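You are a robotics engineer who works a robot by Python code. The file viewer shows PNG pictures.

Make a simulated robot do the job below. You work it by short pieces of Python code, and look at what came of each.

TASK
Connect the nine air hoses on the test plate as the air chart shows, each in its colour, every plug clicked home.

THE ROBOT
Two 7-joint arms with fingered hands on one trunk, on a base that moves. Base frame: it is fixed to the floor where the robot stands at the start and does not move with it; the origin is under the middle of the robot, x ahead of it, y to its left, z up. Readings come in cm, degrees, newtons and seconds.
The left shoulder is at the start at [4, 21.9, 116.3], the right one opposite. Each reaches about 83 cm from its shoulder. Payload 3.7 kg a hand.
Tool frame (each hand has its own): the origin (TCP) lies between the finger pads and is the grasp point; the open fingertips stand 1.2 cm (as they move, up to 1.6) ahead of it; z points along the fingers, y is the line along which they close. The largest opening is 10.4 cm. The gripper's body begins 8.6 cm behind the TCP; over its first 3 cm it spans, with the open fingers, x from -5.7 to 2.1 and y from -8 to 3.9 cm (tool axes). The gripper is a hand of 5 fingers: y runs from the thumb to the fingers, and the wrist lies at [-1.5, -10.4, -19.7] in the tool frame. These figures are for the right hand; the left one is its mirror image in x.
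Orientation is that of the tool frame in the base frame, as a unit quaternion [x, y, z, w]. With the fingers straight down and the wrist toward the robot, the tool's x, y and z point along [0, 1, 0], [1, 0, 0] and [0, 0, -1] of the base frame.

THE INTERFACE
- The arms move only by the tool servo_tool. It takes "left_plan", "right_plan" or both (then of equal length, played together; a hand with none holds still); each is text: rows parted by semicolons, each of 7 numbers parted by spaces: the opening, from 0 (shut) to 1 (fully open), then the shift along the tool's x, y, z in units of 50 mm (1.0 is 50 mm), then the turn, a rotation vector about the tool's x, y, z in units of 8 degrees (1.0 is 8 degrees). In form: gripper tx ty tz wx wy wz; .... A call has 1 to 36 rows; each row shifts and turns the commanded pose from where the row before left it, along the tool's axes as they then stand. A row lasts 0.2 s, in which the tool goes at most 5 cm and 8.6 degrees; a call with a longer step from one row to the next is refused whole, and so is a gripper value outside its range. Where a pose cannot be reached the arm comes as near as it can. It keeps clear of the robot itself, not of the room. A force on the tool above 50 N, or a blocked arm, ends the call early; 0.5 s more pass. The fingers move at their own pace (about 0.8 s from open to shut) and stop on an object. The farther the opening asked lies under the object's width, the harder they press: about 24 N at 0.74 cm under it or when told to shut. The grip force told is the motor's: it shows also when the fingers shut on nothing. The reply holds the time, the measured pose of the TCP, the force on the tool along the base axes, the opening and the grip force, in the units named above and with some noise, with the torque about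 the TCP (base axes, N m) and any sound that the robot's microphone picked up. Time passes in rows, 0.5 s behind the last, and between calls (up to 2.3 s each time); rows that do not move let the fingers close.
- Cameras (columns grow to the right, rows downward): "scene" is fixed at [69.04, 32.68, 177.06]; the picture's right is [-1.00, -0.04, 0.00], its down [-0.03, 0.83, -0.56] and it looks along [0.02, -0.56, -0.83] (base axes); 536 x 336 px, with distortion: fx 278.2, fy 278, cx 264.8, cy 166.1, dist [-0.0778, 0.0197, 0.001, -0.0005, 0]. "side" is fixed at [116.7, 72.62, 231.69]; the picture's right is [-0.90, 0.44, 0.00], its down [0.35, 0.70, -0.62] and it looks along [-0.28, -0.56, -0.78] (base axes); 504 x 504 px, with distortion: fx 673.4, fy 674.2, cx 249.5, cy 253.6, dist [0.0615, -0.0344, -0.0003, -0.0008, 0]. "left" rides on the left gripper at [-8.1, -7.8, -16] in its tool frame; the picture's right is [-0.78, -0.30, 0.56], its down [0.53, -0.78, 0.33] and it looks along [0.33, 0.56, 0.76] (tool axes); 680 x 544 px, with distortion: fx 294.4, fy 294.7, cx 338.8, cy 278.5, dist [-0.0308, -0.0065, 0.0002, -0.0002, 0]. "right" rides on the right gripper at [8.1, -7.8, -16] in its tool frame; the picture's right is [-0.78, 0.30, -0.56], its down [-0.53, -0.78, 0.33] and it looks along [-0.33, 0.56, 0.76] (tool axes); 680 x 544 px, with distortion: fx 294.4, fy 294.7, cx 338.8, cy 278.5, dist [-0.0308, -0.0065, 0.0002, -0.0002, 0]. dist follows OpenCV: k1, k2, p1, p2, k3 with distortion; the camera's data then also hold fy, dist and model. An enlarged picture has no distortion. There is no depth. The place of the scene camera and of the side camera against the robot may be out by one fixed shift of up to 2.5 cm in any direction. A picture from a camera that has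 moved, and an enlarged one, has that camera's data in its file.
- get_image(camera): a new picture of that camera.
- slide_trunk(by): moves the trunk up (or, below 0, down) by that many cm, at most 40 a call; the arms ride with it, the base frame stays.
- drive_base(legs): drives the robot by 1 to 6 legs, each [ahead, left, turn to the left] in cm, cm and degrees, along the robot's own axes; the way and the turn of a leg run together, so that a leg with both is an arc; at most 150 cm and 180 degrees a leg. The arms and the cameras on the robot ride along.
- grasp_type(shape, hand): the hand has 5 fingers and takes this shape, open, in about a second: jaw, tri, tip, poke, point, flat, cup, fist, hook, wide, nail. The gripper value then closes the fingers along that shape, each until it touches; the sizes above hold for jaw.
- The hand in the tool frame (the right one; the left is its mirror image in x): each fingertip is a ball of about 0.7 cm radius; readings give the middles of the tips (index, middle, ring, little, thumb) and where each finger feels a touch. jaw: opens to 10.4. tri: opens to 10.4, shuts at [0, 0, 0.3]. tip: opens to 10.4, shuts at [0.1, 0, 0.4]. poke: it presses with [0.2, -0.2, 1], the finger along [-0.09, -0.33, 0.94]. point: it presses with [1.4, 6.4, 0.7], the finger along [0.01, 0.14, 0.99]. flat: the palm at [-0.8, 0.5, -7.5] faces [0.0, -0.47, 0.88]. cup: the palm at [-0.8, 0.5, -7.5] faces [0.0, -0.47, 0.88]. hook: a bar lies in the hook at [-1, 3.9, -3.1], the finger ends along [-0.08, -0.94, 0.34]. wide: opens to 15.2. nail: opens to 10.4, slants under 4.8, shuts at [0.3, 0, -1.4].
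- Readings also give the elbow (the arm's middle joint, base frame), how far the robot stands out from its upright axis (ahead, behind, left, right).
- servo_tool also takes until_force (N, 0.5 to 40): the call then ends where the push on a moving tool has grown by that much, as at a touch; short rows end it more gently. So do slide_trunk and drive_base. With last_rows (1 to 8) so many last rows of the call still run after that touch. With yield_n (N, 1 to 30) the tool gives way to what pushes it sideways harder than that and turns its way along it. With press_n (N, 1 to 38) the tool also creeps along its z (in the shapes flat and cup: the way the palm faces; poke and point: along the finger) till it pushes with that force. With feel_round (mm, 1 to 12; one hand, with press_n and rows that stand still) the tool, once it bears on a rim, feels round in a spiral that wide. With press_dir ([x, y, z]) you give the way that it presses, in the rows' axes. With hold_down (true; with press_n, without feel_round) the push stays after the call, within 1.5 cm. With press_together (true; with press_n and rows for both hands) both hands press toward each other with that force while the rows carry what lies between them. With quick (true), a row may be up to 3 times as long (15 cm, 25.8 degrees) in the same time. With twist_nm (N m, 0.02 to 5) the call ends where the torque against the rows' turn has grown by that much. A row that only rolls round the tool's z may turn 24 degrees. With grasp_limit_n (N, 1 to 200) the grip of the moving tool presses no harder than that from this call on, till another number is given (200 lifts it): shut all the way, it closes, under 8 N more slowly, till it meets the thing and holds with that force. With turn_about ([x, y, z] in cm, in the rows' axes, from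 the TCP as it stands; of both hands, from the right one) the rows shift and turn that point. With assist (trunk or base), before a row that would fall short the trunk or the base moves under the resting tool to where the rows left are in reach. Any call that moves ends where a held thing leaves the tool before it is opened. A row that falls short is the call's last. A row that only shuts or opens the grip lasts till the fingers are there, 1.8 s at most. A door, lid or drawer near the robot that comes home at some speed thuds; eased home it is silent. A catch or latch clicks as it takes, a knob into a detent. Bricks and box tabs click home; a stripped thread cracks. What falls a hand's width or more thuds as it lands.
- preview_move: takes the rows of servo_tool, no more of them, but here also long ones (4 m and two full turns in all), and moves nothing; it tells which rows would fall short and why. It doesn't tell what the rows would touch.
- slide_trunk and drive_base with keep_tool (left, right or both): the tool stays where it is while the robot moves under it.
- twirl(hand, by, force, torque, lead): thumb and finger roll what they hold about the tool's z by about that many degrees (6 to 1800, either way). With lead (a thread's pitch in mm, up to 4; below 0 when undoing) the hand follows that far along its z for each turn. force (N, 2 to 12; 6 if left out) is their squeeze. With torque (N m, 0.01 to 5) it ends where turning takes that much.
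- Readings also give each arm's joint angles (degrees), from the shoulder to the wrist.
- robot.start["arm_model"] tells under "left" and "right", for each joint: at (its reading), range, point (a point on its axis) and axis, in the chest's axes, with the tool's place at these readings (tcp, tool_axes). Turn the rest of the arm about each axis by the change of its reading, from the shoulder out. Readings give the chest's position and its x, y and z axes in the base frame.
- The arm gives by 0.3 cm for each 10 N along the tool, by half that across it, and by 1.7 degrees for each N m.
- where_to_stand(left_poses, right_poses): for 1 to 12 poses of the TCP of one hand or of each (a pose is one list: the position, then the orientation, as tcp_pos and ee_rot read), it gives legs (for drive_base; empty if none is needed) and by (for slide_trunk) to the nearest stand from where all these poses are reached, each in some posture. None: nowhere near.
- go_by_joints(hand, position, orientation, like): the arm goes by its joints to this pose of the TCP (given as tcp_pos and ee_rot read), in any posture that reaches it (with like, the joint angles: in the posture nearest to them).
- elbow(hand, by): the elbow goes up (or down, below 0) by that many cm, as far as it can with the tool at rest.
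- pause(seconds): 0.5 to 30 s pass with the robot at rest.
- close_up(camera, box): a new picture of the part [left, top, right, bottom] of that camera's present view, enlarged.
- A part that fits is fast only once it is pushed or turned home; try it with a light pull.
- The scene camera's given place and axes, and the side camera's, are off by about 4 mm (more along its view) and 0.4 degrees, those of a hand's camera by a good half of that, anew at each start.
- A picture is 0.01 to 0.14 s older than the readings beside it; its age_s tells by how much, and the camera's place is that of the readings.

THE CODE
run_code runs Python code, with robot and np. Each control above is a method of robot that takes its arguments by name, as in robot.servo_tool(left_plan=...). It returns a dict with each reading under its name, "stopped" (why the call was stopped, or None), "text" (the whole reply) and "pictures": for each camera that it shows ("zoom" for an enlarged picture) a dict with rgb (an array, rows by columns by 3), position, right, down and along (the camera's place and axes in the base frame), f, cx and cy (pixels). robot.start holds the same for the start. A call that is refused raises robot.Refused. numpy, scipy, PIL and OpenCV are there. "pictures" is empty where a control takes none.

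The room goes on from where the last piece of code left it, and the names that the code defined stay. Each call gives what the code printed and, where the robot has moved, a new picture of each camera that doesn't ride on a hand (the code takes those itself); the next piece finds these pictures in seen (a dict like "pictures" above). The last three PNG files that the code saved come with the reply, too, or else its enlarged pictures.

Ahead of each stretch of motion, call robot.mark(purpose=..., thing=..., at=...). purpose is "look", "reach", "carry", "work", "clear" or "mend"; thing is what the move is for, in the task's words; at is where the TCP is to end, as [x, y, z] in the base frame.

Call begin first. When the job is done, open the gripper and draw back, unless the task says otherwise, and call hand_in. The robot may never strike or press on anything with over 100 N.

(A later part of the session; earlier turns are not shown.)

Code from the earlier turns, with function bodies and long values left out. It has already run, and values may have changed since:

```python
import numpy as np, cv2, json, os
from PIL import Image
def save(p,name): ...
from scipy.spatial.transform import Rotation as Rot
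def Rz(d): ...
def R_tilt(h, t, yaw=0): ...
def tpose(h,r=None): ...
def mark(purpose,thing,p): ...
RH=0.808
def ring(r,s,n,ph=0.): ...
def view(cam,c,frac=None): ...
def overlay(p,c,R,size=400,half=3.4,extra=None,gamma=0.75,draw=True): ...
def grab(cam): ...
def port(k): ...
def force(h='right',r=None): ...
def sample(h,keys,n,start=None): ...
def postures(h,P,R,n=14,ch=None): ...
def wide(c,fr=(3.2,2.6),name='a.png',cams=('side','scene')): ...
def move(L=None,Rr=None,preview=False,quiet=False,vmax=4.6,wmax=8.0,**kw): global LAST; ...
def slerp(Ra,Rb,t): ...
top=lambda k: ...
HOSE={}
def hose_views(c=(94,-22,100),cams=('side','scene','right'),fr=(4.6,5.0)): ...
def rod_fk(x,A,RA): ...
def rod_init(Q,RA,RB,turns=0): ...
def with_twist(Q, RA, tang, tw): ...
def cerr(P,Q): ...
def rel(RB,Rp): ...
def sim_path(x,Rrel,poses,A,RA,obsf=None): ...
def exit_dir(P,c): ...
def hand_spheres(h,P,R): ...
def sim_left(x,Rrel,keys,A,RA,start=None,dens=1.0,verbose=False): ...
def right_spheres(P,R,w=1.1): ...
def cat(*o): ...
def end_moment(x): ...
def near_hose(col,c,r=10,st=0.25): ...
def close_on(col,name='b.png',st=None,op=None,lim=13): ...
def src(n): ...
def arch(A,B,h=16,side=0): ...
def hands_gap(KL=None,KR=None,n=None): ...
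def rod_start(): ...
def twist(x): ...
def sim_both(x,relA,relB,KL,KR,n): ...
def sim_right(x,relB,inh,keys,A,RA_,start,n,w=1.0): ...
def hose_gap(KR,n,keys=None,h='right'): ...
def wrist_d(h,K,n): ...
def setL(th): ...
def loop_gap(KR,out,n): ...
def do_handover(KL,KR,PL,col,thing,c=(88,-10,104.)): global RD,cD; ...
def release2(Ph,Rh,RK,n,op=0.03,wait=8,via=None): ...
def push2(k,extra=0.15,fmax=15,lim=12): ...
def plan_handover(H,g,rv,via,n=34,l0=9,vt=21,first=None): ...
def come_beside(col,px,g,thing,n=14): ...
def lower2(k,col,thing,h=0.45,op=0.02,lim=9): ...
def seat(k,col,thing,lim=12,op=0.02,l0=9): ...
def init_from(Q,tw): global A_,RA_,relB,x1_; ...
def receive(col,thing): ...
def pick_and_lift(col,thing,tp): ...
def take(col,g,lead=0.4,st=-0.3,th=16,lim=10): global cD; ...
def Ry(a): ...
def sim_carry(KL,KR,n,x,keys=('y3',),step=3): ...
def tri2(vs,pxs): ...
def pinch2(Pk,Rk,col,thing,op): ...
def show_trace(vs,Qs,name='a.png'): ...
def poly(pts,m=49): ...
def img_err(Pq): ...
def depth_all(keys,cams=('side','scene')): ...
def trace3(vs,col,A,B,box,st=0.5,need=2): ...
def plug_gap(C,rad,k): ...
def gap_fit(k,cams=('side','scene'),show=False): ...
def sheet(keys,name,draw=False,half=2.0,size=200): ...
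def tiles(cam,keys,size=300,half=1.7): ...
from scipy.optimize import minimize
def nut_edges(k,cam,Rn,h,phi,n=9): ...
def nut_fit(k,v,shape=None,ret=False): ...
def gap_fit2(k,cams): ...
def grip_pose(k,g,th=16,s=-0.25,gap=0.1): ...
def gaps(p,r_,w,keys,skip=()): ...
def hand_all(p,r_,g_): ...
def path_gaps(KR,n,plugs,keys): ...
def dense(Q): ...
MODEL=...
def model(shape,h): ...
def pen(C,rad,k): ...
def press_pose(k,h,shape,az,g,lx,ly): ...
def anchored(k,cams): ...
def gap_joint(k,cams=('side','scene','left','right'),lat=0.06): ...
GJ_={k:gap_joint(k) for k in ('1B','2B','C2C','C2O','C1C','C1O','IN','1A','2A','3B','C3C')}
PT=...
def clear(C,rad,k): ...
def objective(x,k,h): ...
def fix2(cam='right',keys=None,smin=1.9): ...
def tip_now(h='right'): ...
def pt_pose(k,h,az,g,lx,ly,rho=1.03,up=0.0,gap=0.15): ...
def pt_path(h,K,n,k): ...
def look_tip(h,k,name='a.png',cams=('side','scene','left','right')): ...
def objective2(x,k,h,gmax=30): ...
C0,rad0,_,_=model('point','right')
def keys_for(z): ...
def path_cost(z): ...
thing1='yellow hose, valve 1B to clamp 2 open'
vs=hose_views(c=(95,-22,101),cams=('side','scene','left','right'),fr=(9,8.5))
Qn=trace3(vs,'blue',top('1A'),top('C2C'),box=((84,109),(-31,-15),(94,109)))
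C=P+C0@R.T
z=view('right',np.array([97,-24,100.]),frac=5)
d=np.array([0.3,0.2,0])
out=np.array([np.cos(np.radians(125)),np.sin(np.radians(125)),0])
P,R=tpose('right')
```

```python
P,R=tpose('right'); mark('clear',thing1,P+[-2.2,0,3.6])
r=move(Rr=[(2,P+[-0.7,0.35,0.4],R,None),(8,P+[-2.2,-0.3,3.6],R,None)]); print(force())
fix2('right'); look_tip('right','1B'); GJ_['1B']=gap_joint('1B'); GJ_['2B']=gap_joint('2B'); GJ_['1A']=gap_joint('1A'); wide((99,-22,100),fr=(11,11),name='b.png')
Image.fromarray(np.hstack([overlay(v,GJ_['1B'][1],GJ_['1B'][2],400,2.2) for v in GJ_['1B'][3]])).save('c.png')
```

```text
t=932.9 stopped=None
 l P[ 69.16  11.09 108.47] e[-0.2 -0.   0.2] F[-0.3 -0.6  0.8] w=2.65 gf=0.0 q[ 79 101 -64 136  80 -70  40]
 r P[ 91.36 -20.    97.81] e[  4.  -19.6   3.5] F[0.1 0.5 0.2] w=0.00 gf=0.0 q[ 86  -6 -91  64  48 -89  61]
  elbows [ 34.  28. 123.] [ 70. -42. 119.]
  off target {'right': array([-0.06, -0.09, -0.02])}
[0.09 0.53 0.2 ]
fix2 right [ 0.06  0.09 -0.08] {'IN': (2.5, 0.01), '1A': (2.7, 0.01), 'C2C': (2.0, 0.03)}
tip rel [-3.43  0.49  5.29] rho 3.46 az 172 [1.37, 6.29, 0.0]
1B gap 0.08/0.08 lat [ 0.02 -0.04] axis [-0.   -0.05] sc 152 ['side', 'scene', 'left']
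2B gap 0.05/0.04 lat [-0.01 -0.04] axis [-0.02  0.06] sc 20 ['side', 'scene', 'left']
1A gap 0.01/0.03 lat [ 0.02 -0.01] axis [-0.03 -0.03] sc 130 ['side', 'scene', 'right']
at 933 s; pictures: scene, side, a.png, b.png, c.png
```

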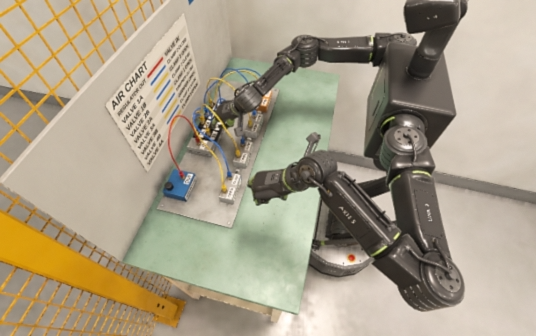

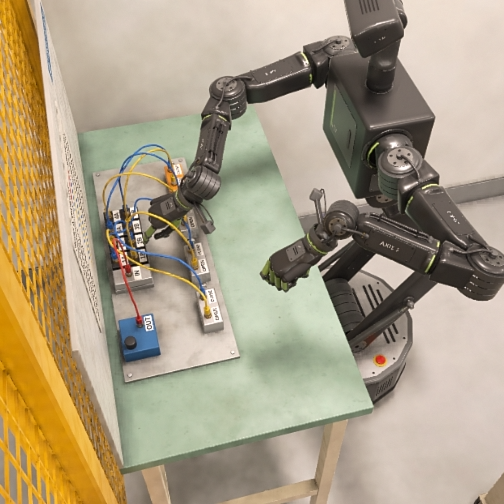

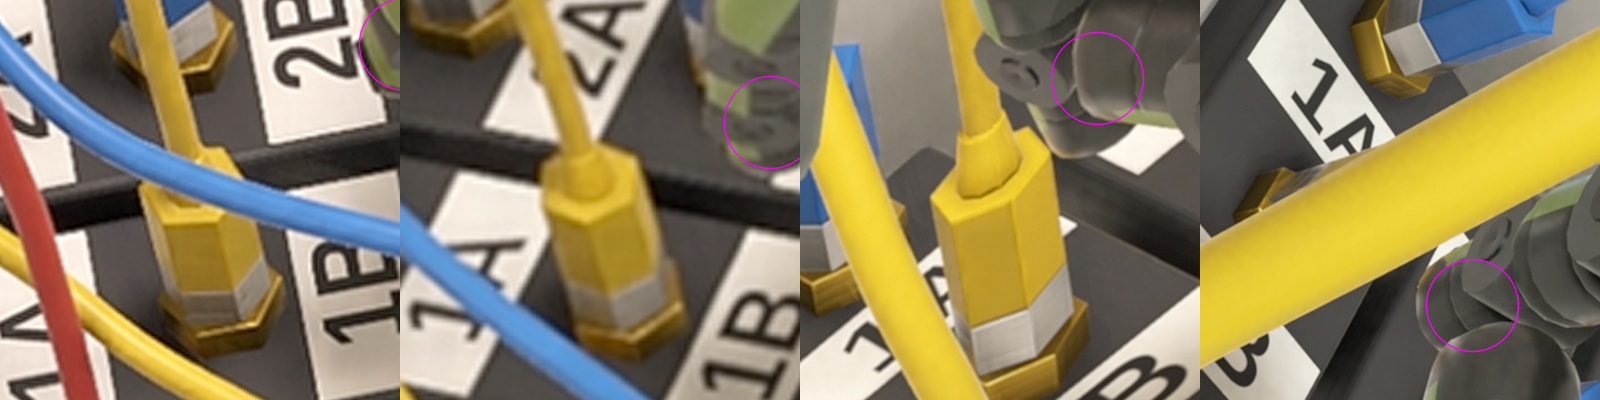

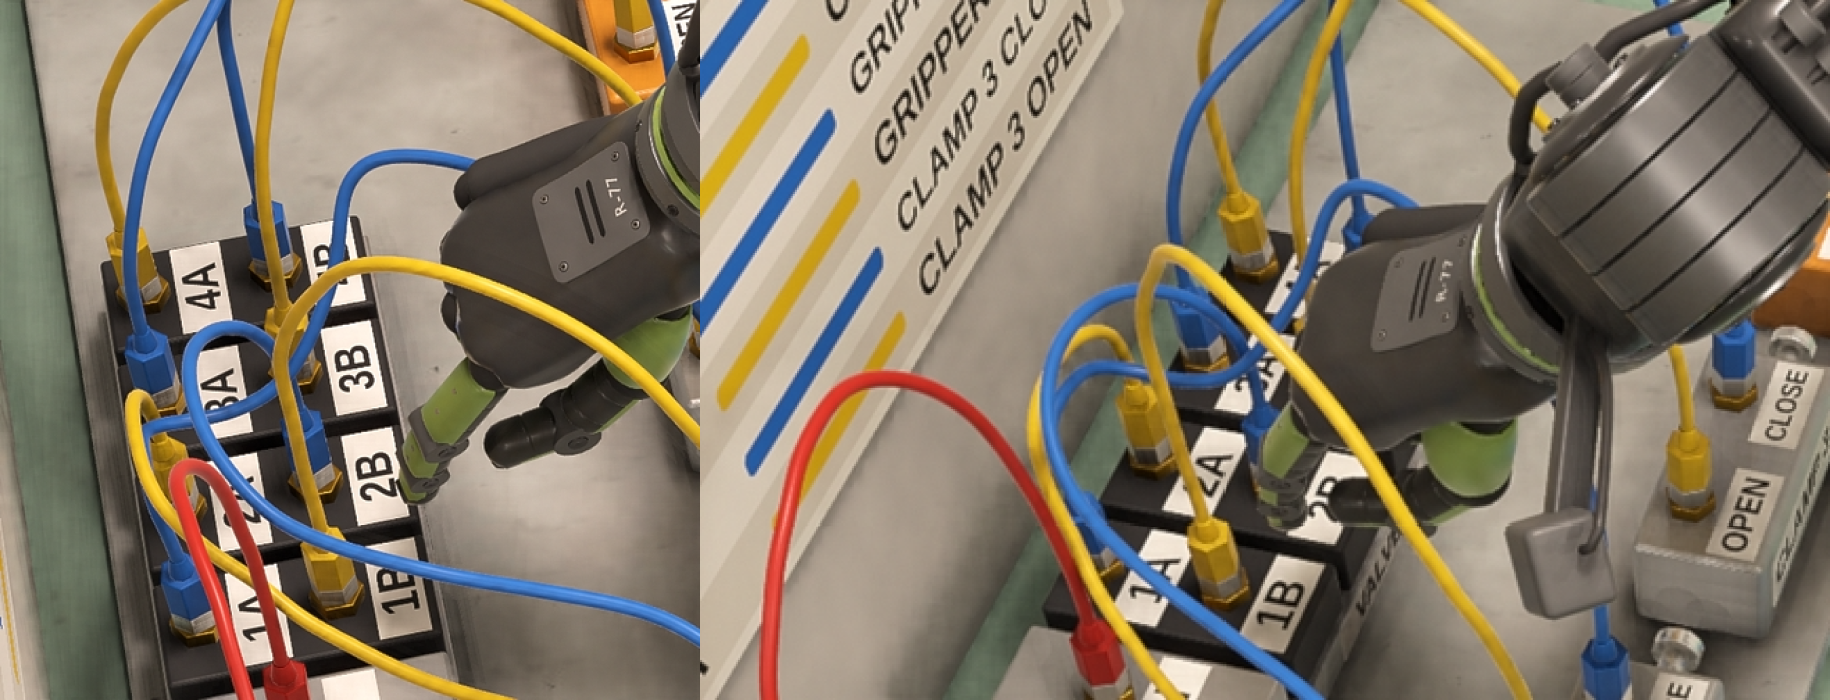

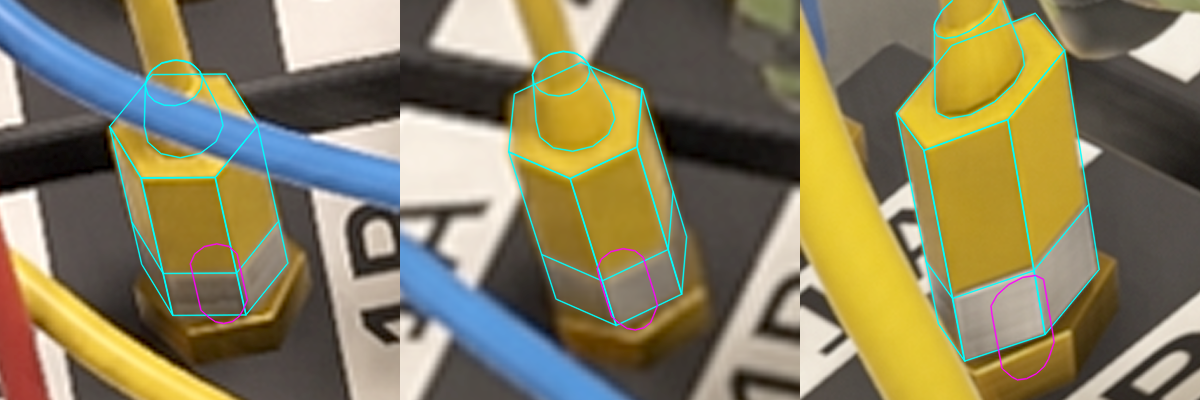

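```python
g_,c_,Rp,_=GJ_['1B']; cor=np.degrees(np.arctan2(*((ring(RH,0,6)@Rp.T)[:,[1,0]].T)))%360; az=cor[np.argmin(abs(cor-172))]; topc=c_-0.9*Rp[:,2]; print(sorted(cor.round()),az,topc-port('1B'))
TIP=np.array([1.37,6.3,0.]); P,R=tpose('right'); out=np.array([np.cos(np.radians(az)),np.sin(np.radians(az)),0])
cc=topc+out*1.02+[0,0,0.66]; Tc=cc-R@TIP; print(cc-port('1B'),Tc-P)
mark('work',thing1,Tc)
K=[(4,Tc+out*0.5+[0,0,1.3],R,None),(6,Tc+[0,0,0.5],R,None),(8,Tc,R,None),(11,Tc+[-0.03,-0.25,-0.62],R,None),(13,Tc+[-0.03,-0.25,-0.62],R,None)]
r=move(Rr=K); print(force())
look_tip('right','1B'); GJ_['1B']=gap_joint('1B')
```

```text
[np.float64(46.0), np.float64(106.0), np.float64(166.0), np.float64(226.0), np.float64(286.0), np.float64(346.0)] 166.4182668199656 [0.03 0.12 2.67]
[-0.96  0.36  3.33] [ 2.46 -0.13 -1.96]
t=935.6 stopped=None
 l P[ 68.99  11.09 108.47] e[-0.1 -0.1  0.2] F[0.2 0.1 0.2] w=2.65 gf=0.1 q[ 79 101 -64 136  80 -70  40]
 r P[ 93.91 -20.16  95.58] e[  3.7 -19.4   2.3] F[-1.5  0.7  7.7] w=0.00 gf=0.0 q[ 83  -8 -92  55  46 -83  58]
  | right_touch: [[1.85, 6.96, 0.35], -, -, -, -]
  elbows [ 34.  28. 123.] [ 69. -41. 118.]
  off target {'right': array([0.06, 0.13, 0.42])}
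[-1.54  0.7   7.69]
tip rel [-0.83  0.23  3.37] rho 0.86 az 165 [1.3, 6.38, -0.1]
1B gap 0.07/0.07 lat [ 0.02 -0.  ] axis [-0.06 -0.04] sc 95 ['side', 'scene', 'right']
at 936 s; pictures: scene, side, a.png
```

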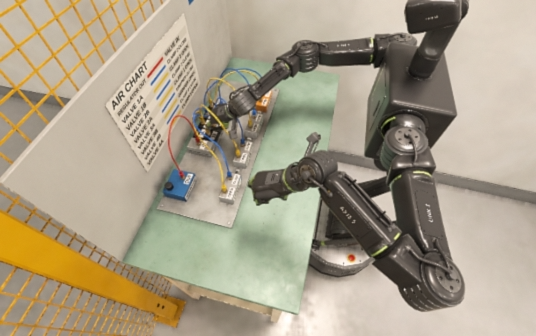

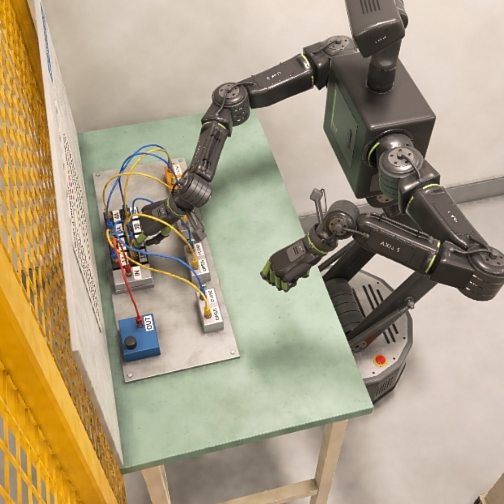

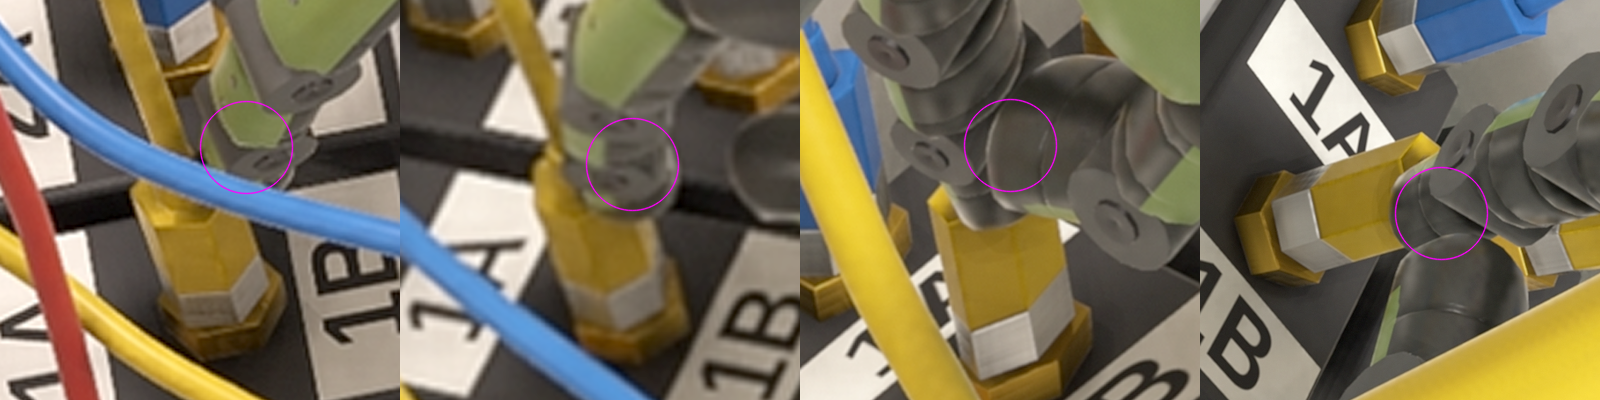

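```python
P,R=tpose('right')
r=move(Rr=[(4,P+[-0.22,-0.26,-0.4],R,None),(6,P+[-0.22,-0.26,-0.4],R,None)]); print(force())
look_tip('right','1B'); GJ_['1B']=gap_joint('1B')
```

```text
t=937.1 stopped=None
 l P[ 68.93  11.13 108.4 ] e[-0.1 -0.1  0.2] F[ 0.1 -0.1  0. ] w=2.65 gf=0.2 q[ 79 101 -64 136  80 -70  40]
 r P[ 93.71 -20.37  95.42] e[  3.7 -19.3   1.6] F[-1.5  1.2 10.5] w=0.00 gf=0.0 q[ 83  -7 -92  57  45 -83  59]
  | right_touch: [[1.78, 6.89, 0.5], -, -, -, -]
  elbows [ 35.  28. 123.] [ 69. -42. 118.]
  off target {'right': array([0.03, 0.04, 0.24])}
[-1.46  1.17 10.49]
tip rel [-1.12  0.09  3.21] rho 1.12 az 175 [1.39, 6.29, -0.05]
1B gap 0.00/0.00 lat [ 0.01 -0.03] axis [-0.   -0.01] sc 91 ['side', 'scene', 'right']
at 937 s; pictures: scene, side, a.png
```

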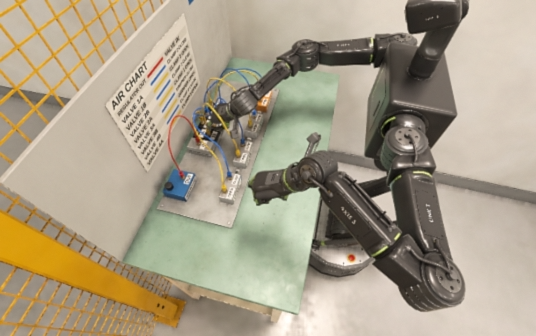

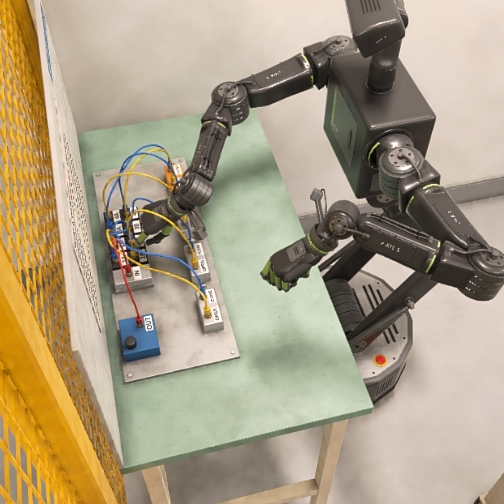

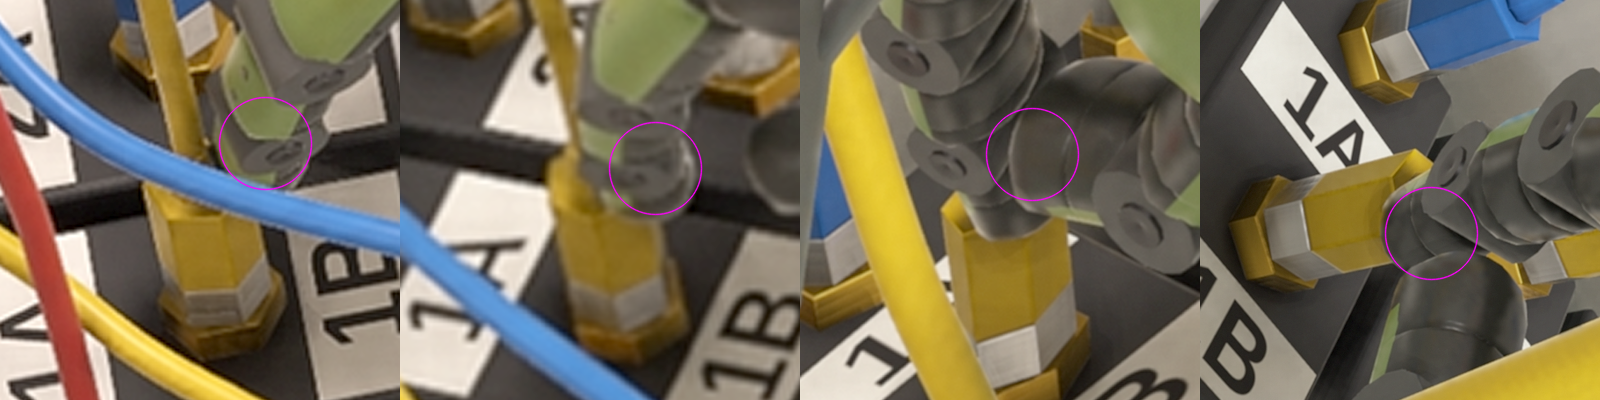

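```python
P,R=tpose('right'); mark('clear',thing1,np.array([89,-16.8,103.])-R@TIP)
move(Rr=[(3,P+[-0.45,0,1.9],R,None)],quiet=True); print(force(),tip_now()-port('1B'))
P,R=tpose('right'); K=[(5,np.array([96,-18,99.8])-R@TIP,R,None),(14,np.array([89,-16.8,103.])-R@TIP,R,None)]; pt_path('right',K,14,'1B')
move(Rr=K,until_force=3); print(force())
wide((94,-21,103),fr=(8,8),name='a.png'); save(grab('right'),'b.png')
```

```text
[-0.22  0.06  0.  ] [-1.66 -0.3   4.23]
['b1 0.7', 'b1 0.5', 'b1 0.0', 'b1 0.1', 'b1 0.4', 'b1 0.8', 'b1 1.0', 'y1 1.3', 'y1 1.7', 'b1 2.2', 'y1 2.8', 'y1 3.0', 'b1 2.8', 'b1 2.6', 'b1 2.5']
t=944.2 stopped=None
 l P[ 69.08  11.12 108.43] e[-0.  -0.1  0.2] F[0.4 0.2 0.5] w=2.65 gf=0.0 q[ 79 101 -64 136  80 -70  40]
 r P[ 82.9  -18.43 103.7 ] e[  3.9 -19.7   3.5] F[-0.  -0.8 -0.2] w=0.00 gf=0.0 q[  93   -4  -90   84   57 -102   73]
  elbows [ 34.  28. 123.] [ 70. -43. 124.]
  off target {'right': array([ 0.09, -0.05, -0.12])}
[-0.03 -0.82 -0.2 ]
at 944 s; pictures: scene, side, a.png, b.png
```

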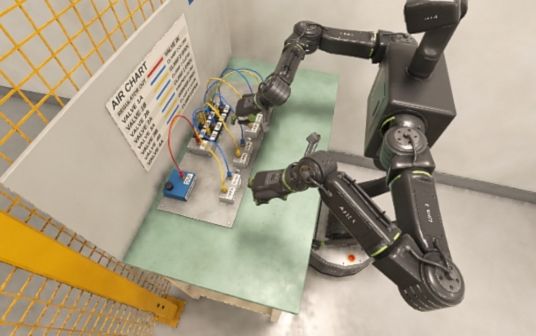

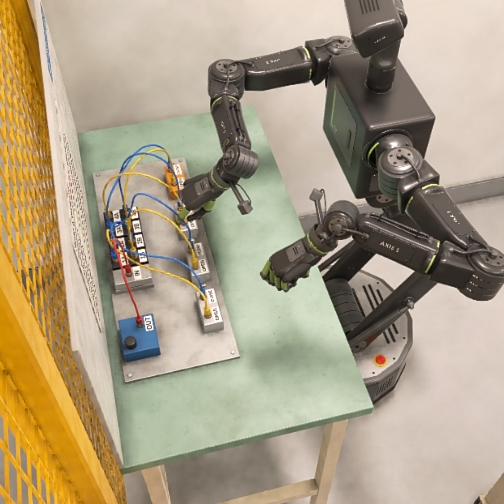

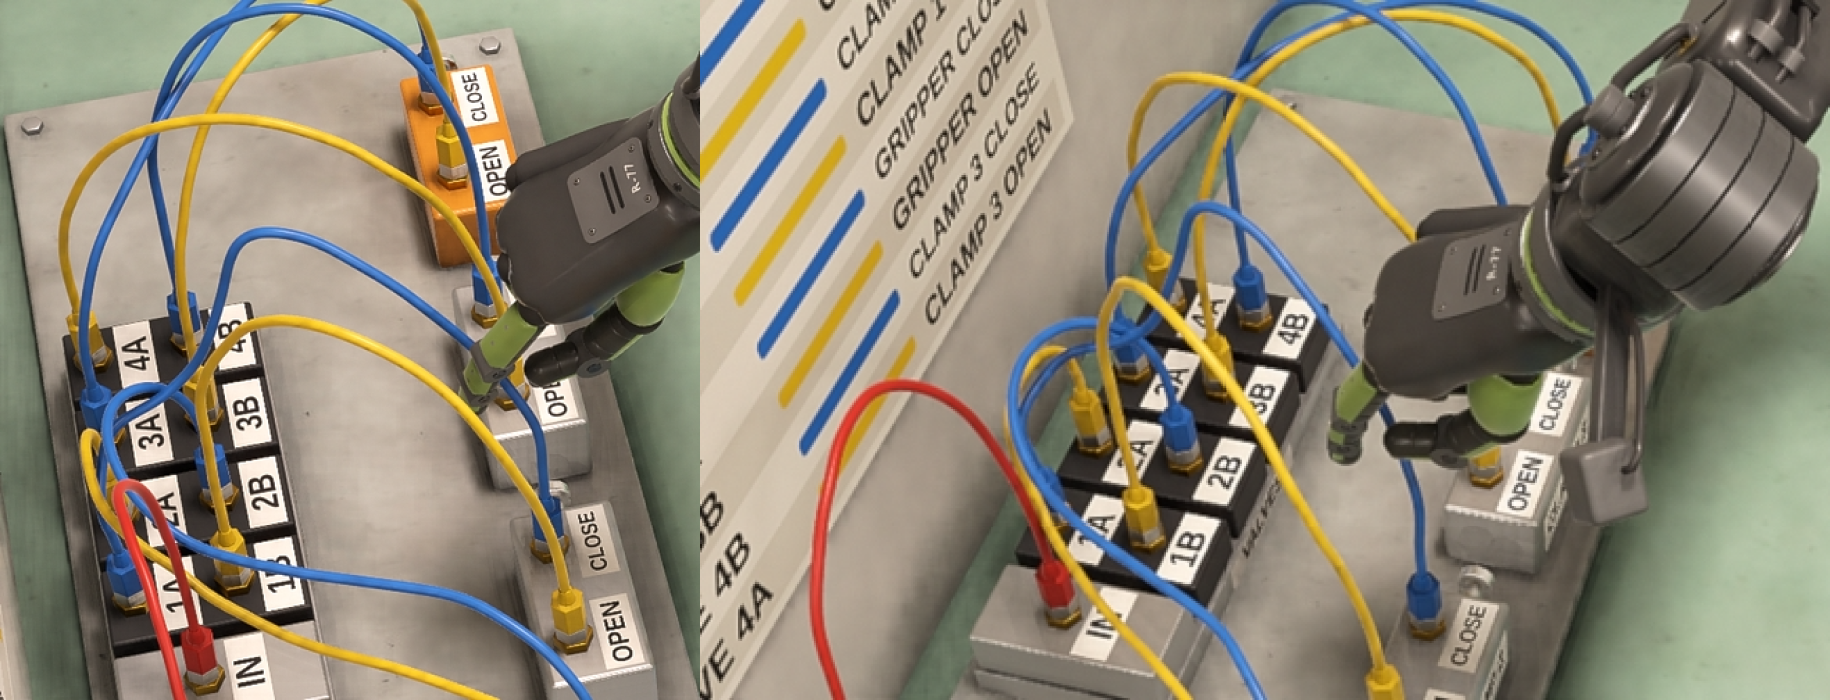

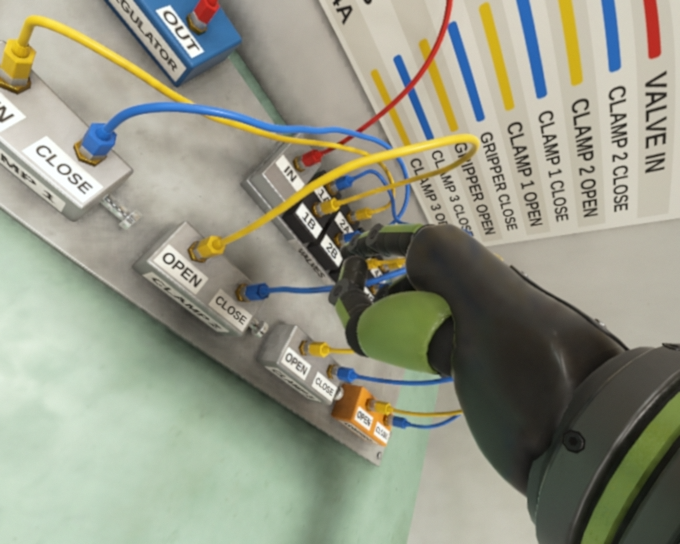

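```python
vs=hose_views(c=(96,-20,101),cams=('side','scene','left','right'),fr=(6.5,6.0))
N_={}
N_['b1']=trace3(vs,'blue',top('1A'),top('C2C'),box=((84,109),(-30,-15),(94,113)))
N_['b2']=trace3(vs,'blue',top('2B'),top('C1C'),box=((84,107),(-26,1),(94,109)))
N_['y1']=trace3(vs,'yellow',top('1B'),top('C2O'),box=((84,104),(-22,-8),(94,114)))
show_trace(vs,list(N_.values()))
for k in ('1A','1B','2A','2B','C2C','C2O','3B'): GJ_[k]=gap_joint(k)
wide((101,-23,100),fr=(12,12),name='b.png')
```

```text
blue no path
blue len 41.7 [[101, -24, 95], [102, -25, 98], [103, -23, 100], [105, -21, 102], [105, -17, 102], [103, -15, 101], [101, -12, 101], [98, -10, 101], [94, -9, 101], [91, -7, 101], [89, -4, 100], [87, -2, 98], [86, -2, 95]]
yellow len 41.4 [[101, -19, 95], [101, -19, 98], [101, -19, 102], [100, -19, 105], [99, -18, 108], [97, -16, 111], [94, -14, 111], [92, -13, 110], [90, -11, 108], [88, -11, 105], [87, -11, 102], [87, -11, 98], [86, -11, 95]]
1A gap 0.03/0.03 lat [ 0.05 -0.01] axis [-0.01 -0.03] sc 160 ['side', 'scene', 'left', 'right']
1B gap 0.02/0.02 lat [ 0.   -0.03] axis [ 0.01 -0.01] sc 139 ['side', 'scene', 'right']
2A gap 0.02/0.03 lat [ 0.05 -0.03] axis [0.   0.01] sc 178 ['side', 'scene', 'left', 'right']
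2B gap 0.09/0.08 lat [ 0.01 -0.05] axis [-0.02  0.04] sc 167 ['side', 'scene', 'left', 'right']
C2C gap 0.01/0.00 lat [ 0.03 -0.05] axis [ 0.01 -0.02] sc 187 ['side', 'scene', 'left', 'right']
C2O gap 0.04/0.03 lat [ 0.02 -0.01] axis [-0.03 -0.03] sc 162 ['side', 'scene', 'left']
3B gap -0.03/-0.07 lat [0.03 0.02] axis [0.03 0.02] sc 55 ['side', 'scene']
at 944 s; pictures: a.png, b.png
```

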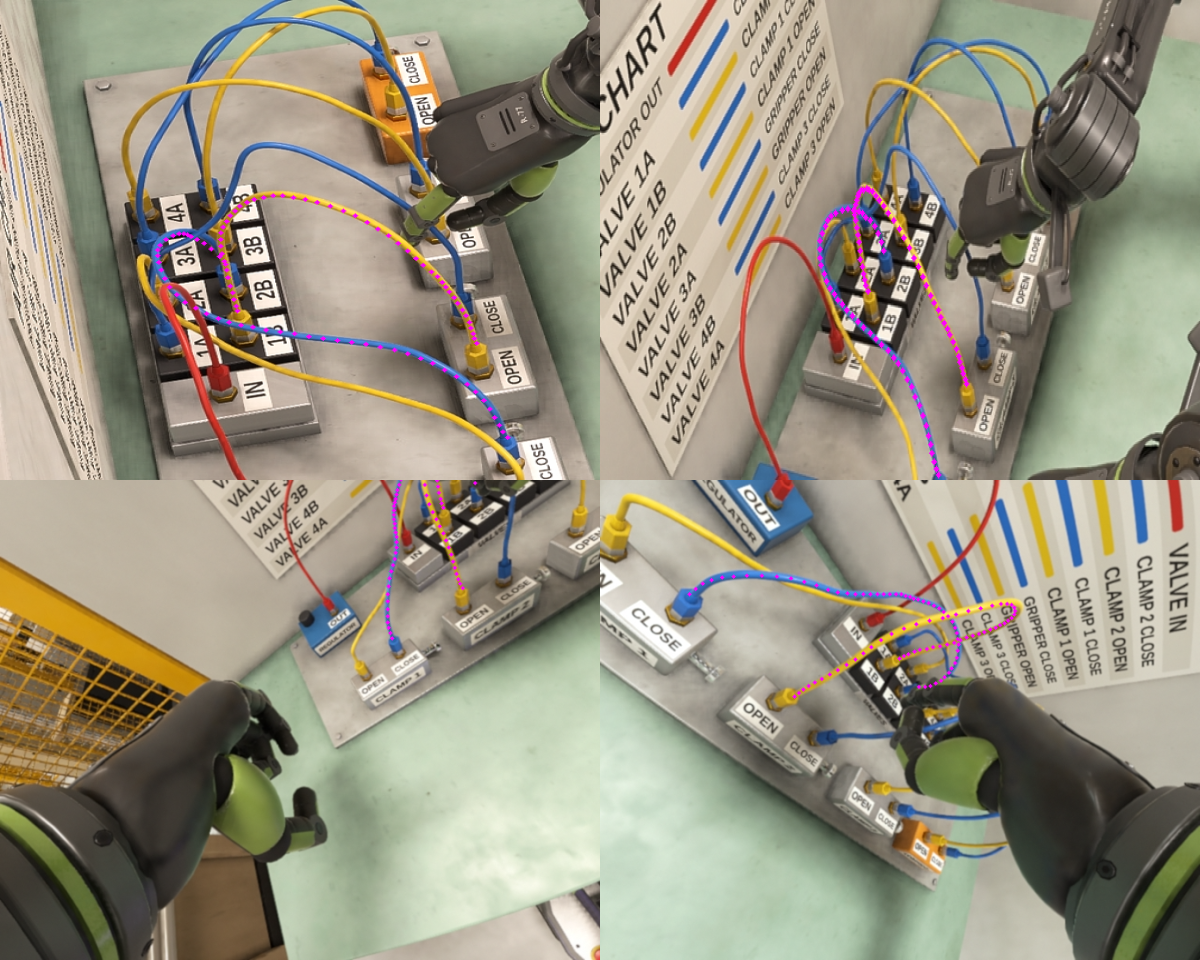

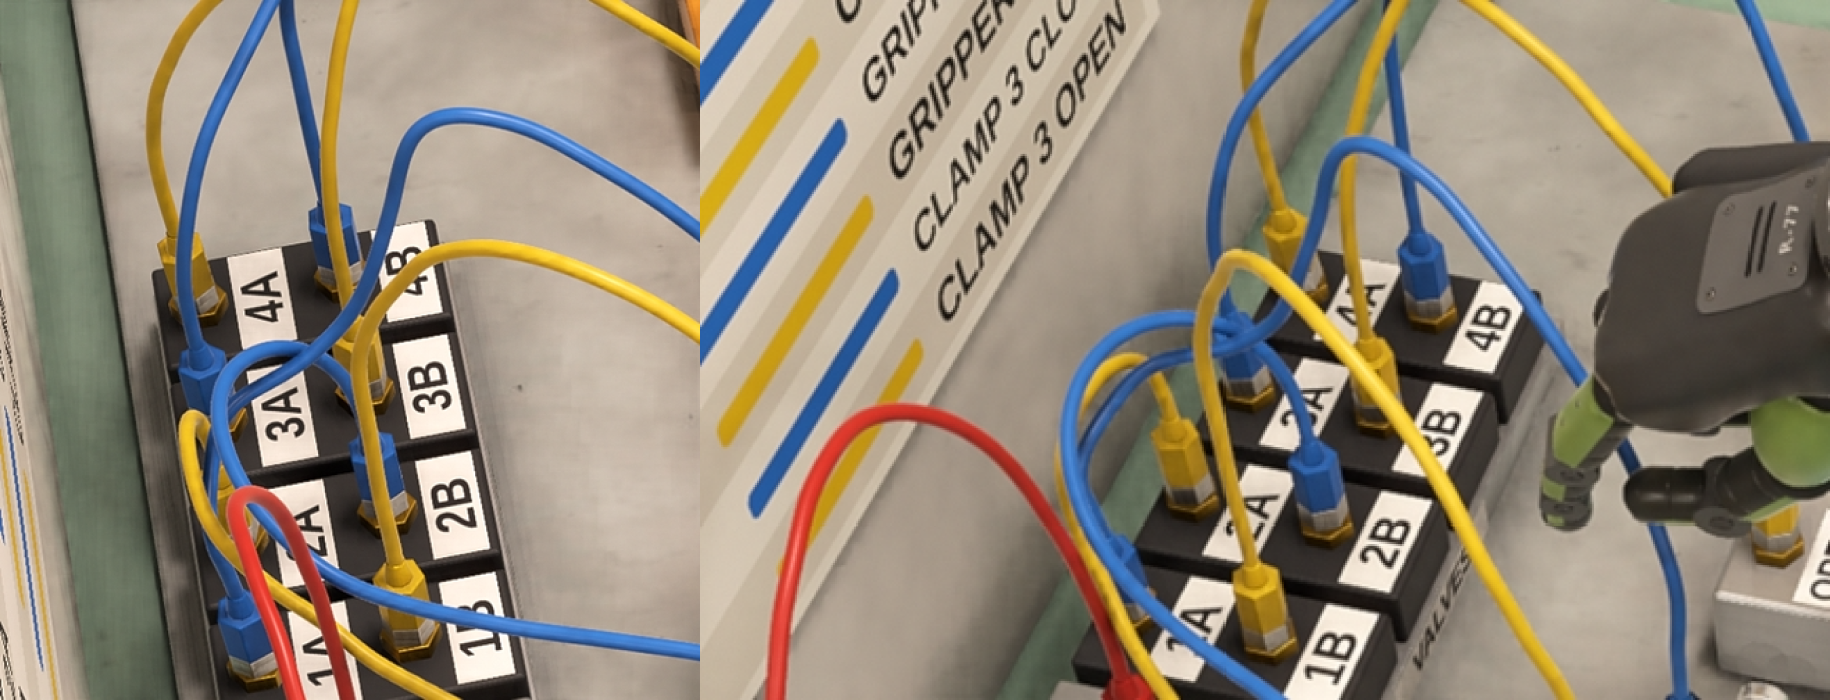

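```python
P,R=tpose('right'); Rw=R_tilt('right',0,-10); n=18
KR=[(6,P+[-6,0,2.2],R,None),(12,[72,-28,106.5],slerp(R,Rw,0.6),None),(n,[71.5,-40,104],Rw,None)]; pt_path('right',KR,n,'1B'); print(hands_gap(None,KR).min(),wrist_d('right',KR,n).min())
if move(Rr=KR,preview=True):
    mark('clear',thing1,KR[-1][1]); move(Rr=KR); fix2('right')
    vs=hose_views(c=(96,-22,101),cams=('side','scene','left','right'),fr=(6.5,6.0))
    N_['b1']=trace3(vs,'blue',top('1A'),top('C2C'),box=((84,109),(-30,-15),(94,113))); show_trace(vs,list(N_.values()))
    for k in ('2B','3B','3A','4A','4B','C3O','C3C','GO','GC'): GJ_[k]=gap_joint(k)
```

```text
['b1 2.5', 'b1 2.3', 'b1 2.0', 'b1 2.1', 'b1 2.6', 'b1 3.5', 'b1 4.4', 'b1 5.0', 'b1 5.6', 'b1 6.6', 'b1 8.0', 'y4 8.6', 'y4 8.9', 'b4 8.4', 'b4 7.9', 'b4 8.1', 'y3 8.9', 'y3 8.2', 'y3 8.1']
8.5 25.0
18 rows: every row is in reach
t=948.3 stopped=None
 l P[ 69.08  11.1  108.44] e[-0.  -0.1  0.2] F[-0.1  0.6 -0.6] w=2.65 gf=0.1 q[ 79 101 -64 136  80 -69  39]
 r P[ 71.3  -39.94 104.08] e[-9.9 -0.1 -0.2] F[0.4 0.7 0.3] w=0.00 gf=0.1 q[ 106   46 -102  142   61  -91  106]
  elbows [ 34.  28. 124.] [ 60. -69. 128.]
  off target {'right': array([-0.2 ,  0.06,  0.08])}
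fix2 right [0.   0.02 0.  ] {'C2C': (2.3, 0.0), 'C3O': (2.6, 0.0), 'C3C': (2.0, 0.0)}
blue len 39.8 [[106, -19, 95], [106, -19, 98], [105, -22, 99], [103, -23, 100], [100, -24, 103], [99, -24, 106], [96, -25, 107], [94, -23, 107], [91, -21, 106], [89, -20, 104], [87, -18, 101], [86, -17, 98], [86, -17, 95]]
2B gap 0.09/0.09 lat [ 0.02 -0.04] axis [-0.01  0.04] sc 209 ['side', 'scene', 'left', 'right']
3B gap 0.07/0.07 lat [ 0.04 -0.03] axis [ 0.04 -0.02] sc 117 ['side', 'scene', 'right']
3A gap 0.01/-0.00 lat [-0.01  0.02] axis [-0.03  0.01] sc 66 ['side', 'scene']
4A gap 0.02/-0.00 lat [-0.03 -0.04] axis [-0.05 -0.05] sc 58 ['side', 'scene']
4B gap 0.00/0.01 lat [ 0.03 -0.01] axis [ 0.01 -0.  ] sc 78 ['side', 'scene']
C3O gap -0.03/-0.02 lat [ 0.02 -0.04] axis [ 0.02 -0.01] sc 209 ['side', 'scene', 'left', 'right']
C3C gap 0.03/0.04 lat [ 0.01 -0.02] axis [0.04 0.03] sc 134 ['side', 'scene', 'right']
GO gap 0.01/0.01 lat [-0.03 -0.03] axis [-0.01  0.02] sc 79 ['side', 'scene']
GC gap 0.06/0.01 lat [ 0.02 -0.04] axis [-0.01 -0.  ] sc 83 ['side', 'scene']
at 948 s; pictures: scene, side, a.png
```

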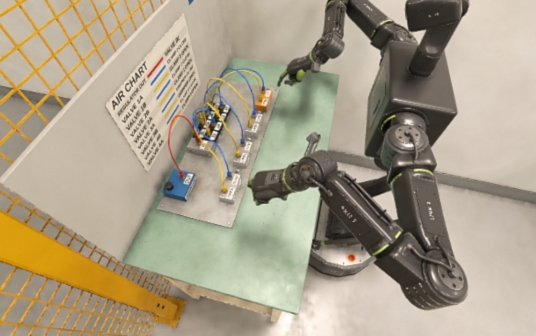

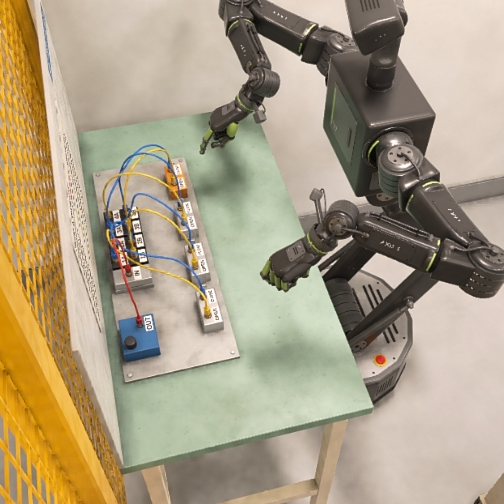

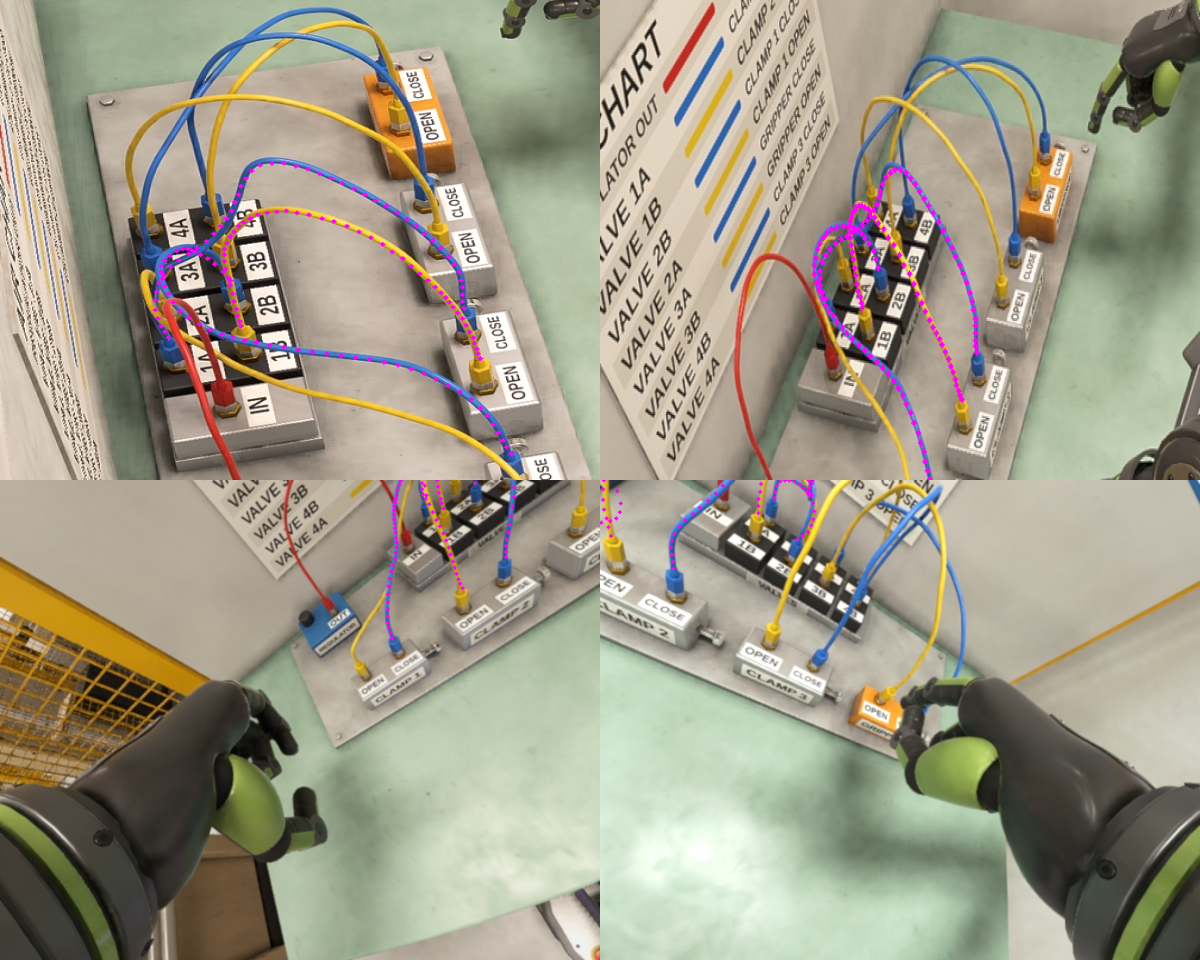

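```python
for k,Q in N_.items():
    if Q is not None: HOSE[k]=Q
HK=list(HOSE); HD={k:dense(HOSE[k]) for k in HK}
ALLP=np.vstack([HD[k][0] for k in HK]); ALLD=np.concatenate([HD[k][1] for k in HK]); ALLK=np.concatenate([[i]*len(HD[k][0]) for i,k in enumerate(HK)])
PT2=PT[:-1]+[((-4.5,2.2,-7.3),1.3),((-4.3,-0.5,-8.3),1.5),((-4.0,-2.5,-9.5),1.8)]+PT[-1:]
MODEL['point']=(PT2,np.array([1.37,6.3,0.]),np.array([0.01,0.14,0.99]))
Rp=GJ_['2B'][2]; print(sorted(np.round(np.degrees(np.arctan2(*((ring(RH,0,6)@Rp.T)[:,[1,0]].T)))%360)))
def objective3(x,k,h,az):
    P,R,C,rad,d=press_pose(k,h,'point',az,*x[:3]); per,hard=clear(C,rad,k); v=np.array(list(per.values()))
    c=np.sum(np.exp(-np.clip(v,-4,9)/1.0))+np.exp(-(hard-0.5)/0.5)
    up=R.T@[0,0,-1.]; c+=0.05*max(abs(np.degrees(np.arcsin(up[0])))-20,0)+0.05*max(abs(np.degrees(np.arcsin(up[1]))-5)-18,0)+0.02*max(abs((az-180)-x[0])-35,0)
    w=np.array([x[3],x[4],1.]); w/=np.linalg.norm(w)
    for t in (2,4,6,8,11,14):
        per2,hard2=clear(C+w*t,rad,k); c+=0.25*np.sum(np.exp(-np.clip(list(per2.values()),-4,9)/1.0))
    return c
rg=np.random.default_rng(3); OPT={}
for h in ('left','right'):
  for az in (150,210):
    X=np.c_[rg.uniform(-60,40,200),rg.uniform(-20,25,200),rg.uniform(-25,25,200),rg.uniform(-1.5,0,200),rg.uniform(-0.4,0.8,200)]; s=np.array([objective3(x,'2B',h,az) for x in X])
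    rs=[minimize(objective3,X[i],args=('2B',h,az),method='Nelder-Mead',options=dict(maxfev=250,initial_simplex=X[i]+np.vstack([np.zeros(5),np.diag([10,8,8,0.25,0.25])]))) for i in np.argsort(s)[:2]]; r=min(rs,key=lambda r:r.fun); x=r.x; OPT[h,az]=x
    P,R,C,rad,d=press_pose('2B',h,'point',az,*x[:3]); per,hard=clear(C,rad,'2B'); w=np.array([x[3],x[4],1.]); w/=np.linalg.norm(w)
    print(h,az,x.round(1),'cost %.2f'%r.fun,{a:round(float(b),1) for a,b in per.items() if b<2.5},'hard %.1f'%hard,'wrist',C[-1].round(),'way',[round(float(min(clear(C+w*t,rad,'2B')[0].values())),1) for t in range(2,22,2)],[(p[0],p[2].tolist()) for p in postures(h,P,R,n=3)[:1]])
```

```text
[np.float64(29.0), np.float64(89.0), np.float64(149.0), np.float64(209.0), np.float64(269.0), np.float64(329.0)]
left 150 [-27.   13.    2.5  -0.9  -0.1] cost 3.88 {'y1': 0.4, 'b1': 0.5, 'b2': 2.2} hard 3.4 wrist [ 83. -12. 110.] way [-0.3, -1.0, -0.8, -0.4, -0.5, 1.2, 2.0, 2.5, 3.5, 5.0] [(51, [64.0, 10.0, 108.0])]
left 210 [ -6.    4.  -20.6  -0.9   0.1] cost 4.40 {'y1': 0.7, 'b1': 0.6, 'b2': 1.8} hard 3.4 wrist [ 83. -13. 111.] way [-1.0, -1.1, -0.3, -0.8, -0.8, 0.1, 1.0, 1.9, 3.3, 5.0] [(49, [64.0, 9.0, 109.0])]
right 150 [-25.7  38.1   5.9 -93.3  18.5] cost 4.42 {'b1': 0.3, 'b2': 2.5, 'y4': 0.6} hard 1.4 wrist [ 75. -17. 100.] way [-0.1, -0.4, 0.3, 1.5, 1.3, 1.6, 2.5, 2.8, 3.8, 5.3] [(17, [60.0, -42.0, 99.0])]
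right 210 [23.9 32.9 13.2 -0.9 -0.4] cost 6.22 {'b2': 2.1, 'y3': 0.3, 'b4': 0.6} hard 2.5 wrist [ 81. -41. 101.] way [0.4, -0.5, -1.0, -1.0, -0.9, -0.6, 0.1, 0.5, 1.3, 1.7] [(54, [61.0, -62.0, 106.0])]
at 948 s; pictures: none, as the robot has not moved
```

```python
C0L,radL,TIPL,_=model('point','left'); Rp=GJ_['2B'][2]; topc=GJ_['2B'][1]-0.9*Rp[:,2]; az=150
outv=np.array([np.cos(np.radians(az)),np.sin(np.radians(az)),0]); cc=topc+outv*1.08+[0,0,0.66]
def RotP(g,lx,ly): return Rz(g)@Ry(-lx)@Rot.from_euler('x',ly,degrees=True).as_matrix()@R_tilt('left',0,0)
PL0,RL0=tpose('left'); n=34
def keysL(z):
    W=z[:18].reshape(3,6); Re=RotP(*z[18:21]); K=[]
    for t,w in zip((14,21,28),W):
        Rr_=RotP(*(w[3:]*5)); K.append((t,w[:3]-Rr_@TIPL,Rr_,None))
    return K+[(n,cc+outv*0.3+[-0.3,0,1.3]-Re@TIPL,Re,None)],Re
near=np.linalg.norm(ALLP-[92,-18,104],axis=1)<20; AP,AK=ALLP[near],ALLK[near]; ownm=np.linalg.norm(AP-top('2B'),axis=1)<2.5; tree_ids=[np.where(AK==i)[0] for i in range(len(HK)) if (AK==i).any()]
def fastc(C):
    D=np.linalg.norm(C[:,None]-AP[None],axis=2)-radL[:,None]-0.3; D[:3,ownm]=9; d=D.min(0); return np.array([d[i].min() for i in tree_ids])
def costL(z):
    K,Re=keysL(np.r_[z[:18],z[18:21]*5]); S_=sample('left',K,n); c=0; ps=np.array([s[0] for s in S_])
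    for p,r_,_ in S_[9:]: c+=np.sum(np.exp(-np.clip(fastc(p+C0L@r_.T),-4,9)/0.7))
    c+=4*np.sum(np.exp(-np.clip(fastc(cc-[0,0,0.3]-Re@TIPL+C0L@Re.T),-4,9)/0.7))
    e=z[18:21]*5; c+=0.3*max(abs(e[0]+30)-20,0)+0.3*max(abs(e[1]-5)-15,0)+0.3*max(abs(e[2])-15,0)
    W=z[:18].reshape(3,6)[:,3:]*5; c+=0.002*np.sum(np.diff(np.vstack([W,e]),axis=0)**2)
    return c+0.05*np.linalg.norm(np.diff(ps,axis=0),axis=1).sum()+0.15*np.sum(np.diff(ps,2,axis=0)**2)
res=[]
for z0 in ([83,-17,106,-3,2,0, 90,-18.5,104.5,-3,2,0, 96,-21,99.5,-4,2.5,0, -5.4,2.6,0.5],[84,-15,104,-2,3,-1, 90,-17,102,-3,3,-1, 96,-20.5,98.5,-5,3,0, -5.4,3,0.5]):
    r=minimize(costL,np.array(z0,float),method='Powell',options=dict(maxfev=2200,xtol=0.1,ftol=0.005)); res.append(r); z=r.x; print(round(r.fun,1),z[:18].reshape(3,6).round(1).tolist(),(z[18:]*5).round())
z=min(res,key=lambda r:r.fun).x; KL,Re=keysL(np.r_[z[:18],z[18:]*5]); pt_path('left',KL,n,'2B'); print({a:round(float(b),1) for a,b in clear(cc-Re@TIPL+C0L@Re.T,radL,'2B')[0].items()},hands_gap(KL,None).min(),wrist_d('left',KL,n).min())
print(move(L=KL,preview=True))
```

```text
17.8 [[81.0, -10.0, 112.3, -4.5, 3.4, 6.1], [87.6, -18.2, 110.6, -4.2, 3.3, 6.1], [100.6, -20.2, 97.6, -4.4, 2.3, 2.9]] [-24.   9.  -0.]
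15.8 [[83.6, -10.2, 112.9, -4.2, 3.8, 5.6], [88.7, -17.8, 112.3, -4.4, 3.7, 5.4], [94.5, -19.3, 106.1, -4.8, 3.4, 4.5]] [-28.  12.   3.]
['b2 9.0', 'b2 9.0', 'b2 9.0', 'b2 9.0', 'b2 9.0', 'b2 9.0', 'b2 9.0', 'b2 9.0', 'b2 9.0', 'b2 9.0', 'b2 9.0', 'b2 9.0', 'y1 8.7', 'y1 7.7', 'y1 6.9', 'y1 6.3', 'y1 5.8', 'y1 5.5', 'y1 5.4', 'y1 5.5', 'y1 5.5', 'y1 5.4', 'y1 5.1', 'y1 4.7', 'b1 4.2', 'b1 3.3', 'b1 2.5', 'b1 2.0', 'y1 1.4', 'y1 0.4', 'y1 0.5', 'b1 0.3', 'b1 -0.2', 'b1 0.1', 'b1 0.2']
{'y1': 0.5, 'b1': 0.4, 'r': 4.7, 'y2': 4.5, 'b2': 2.0, 'y3': 4.5, 'b3': 6.8, 'y4': 7.0, 'b4': 9.8} 3.3 22.0
34 rows: left hand would fall short: row 7, 8, 9 (row 7: joint 4 at its end (1 is at the shoulder); short by 1.9 cm and 4.0 degrees; another posture of the arm reaches the last pose; with assist the robot looks for a place from which the rows are in reach)
False
at 948 s; pictures: scene, side
```

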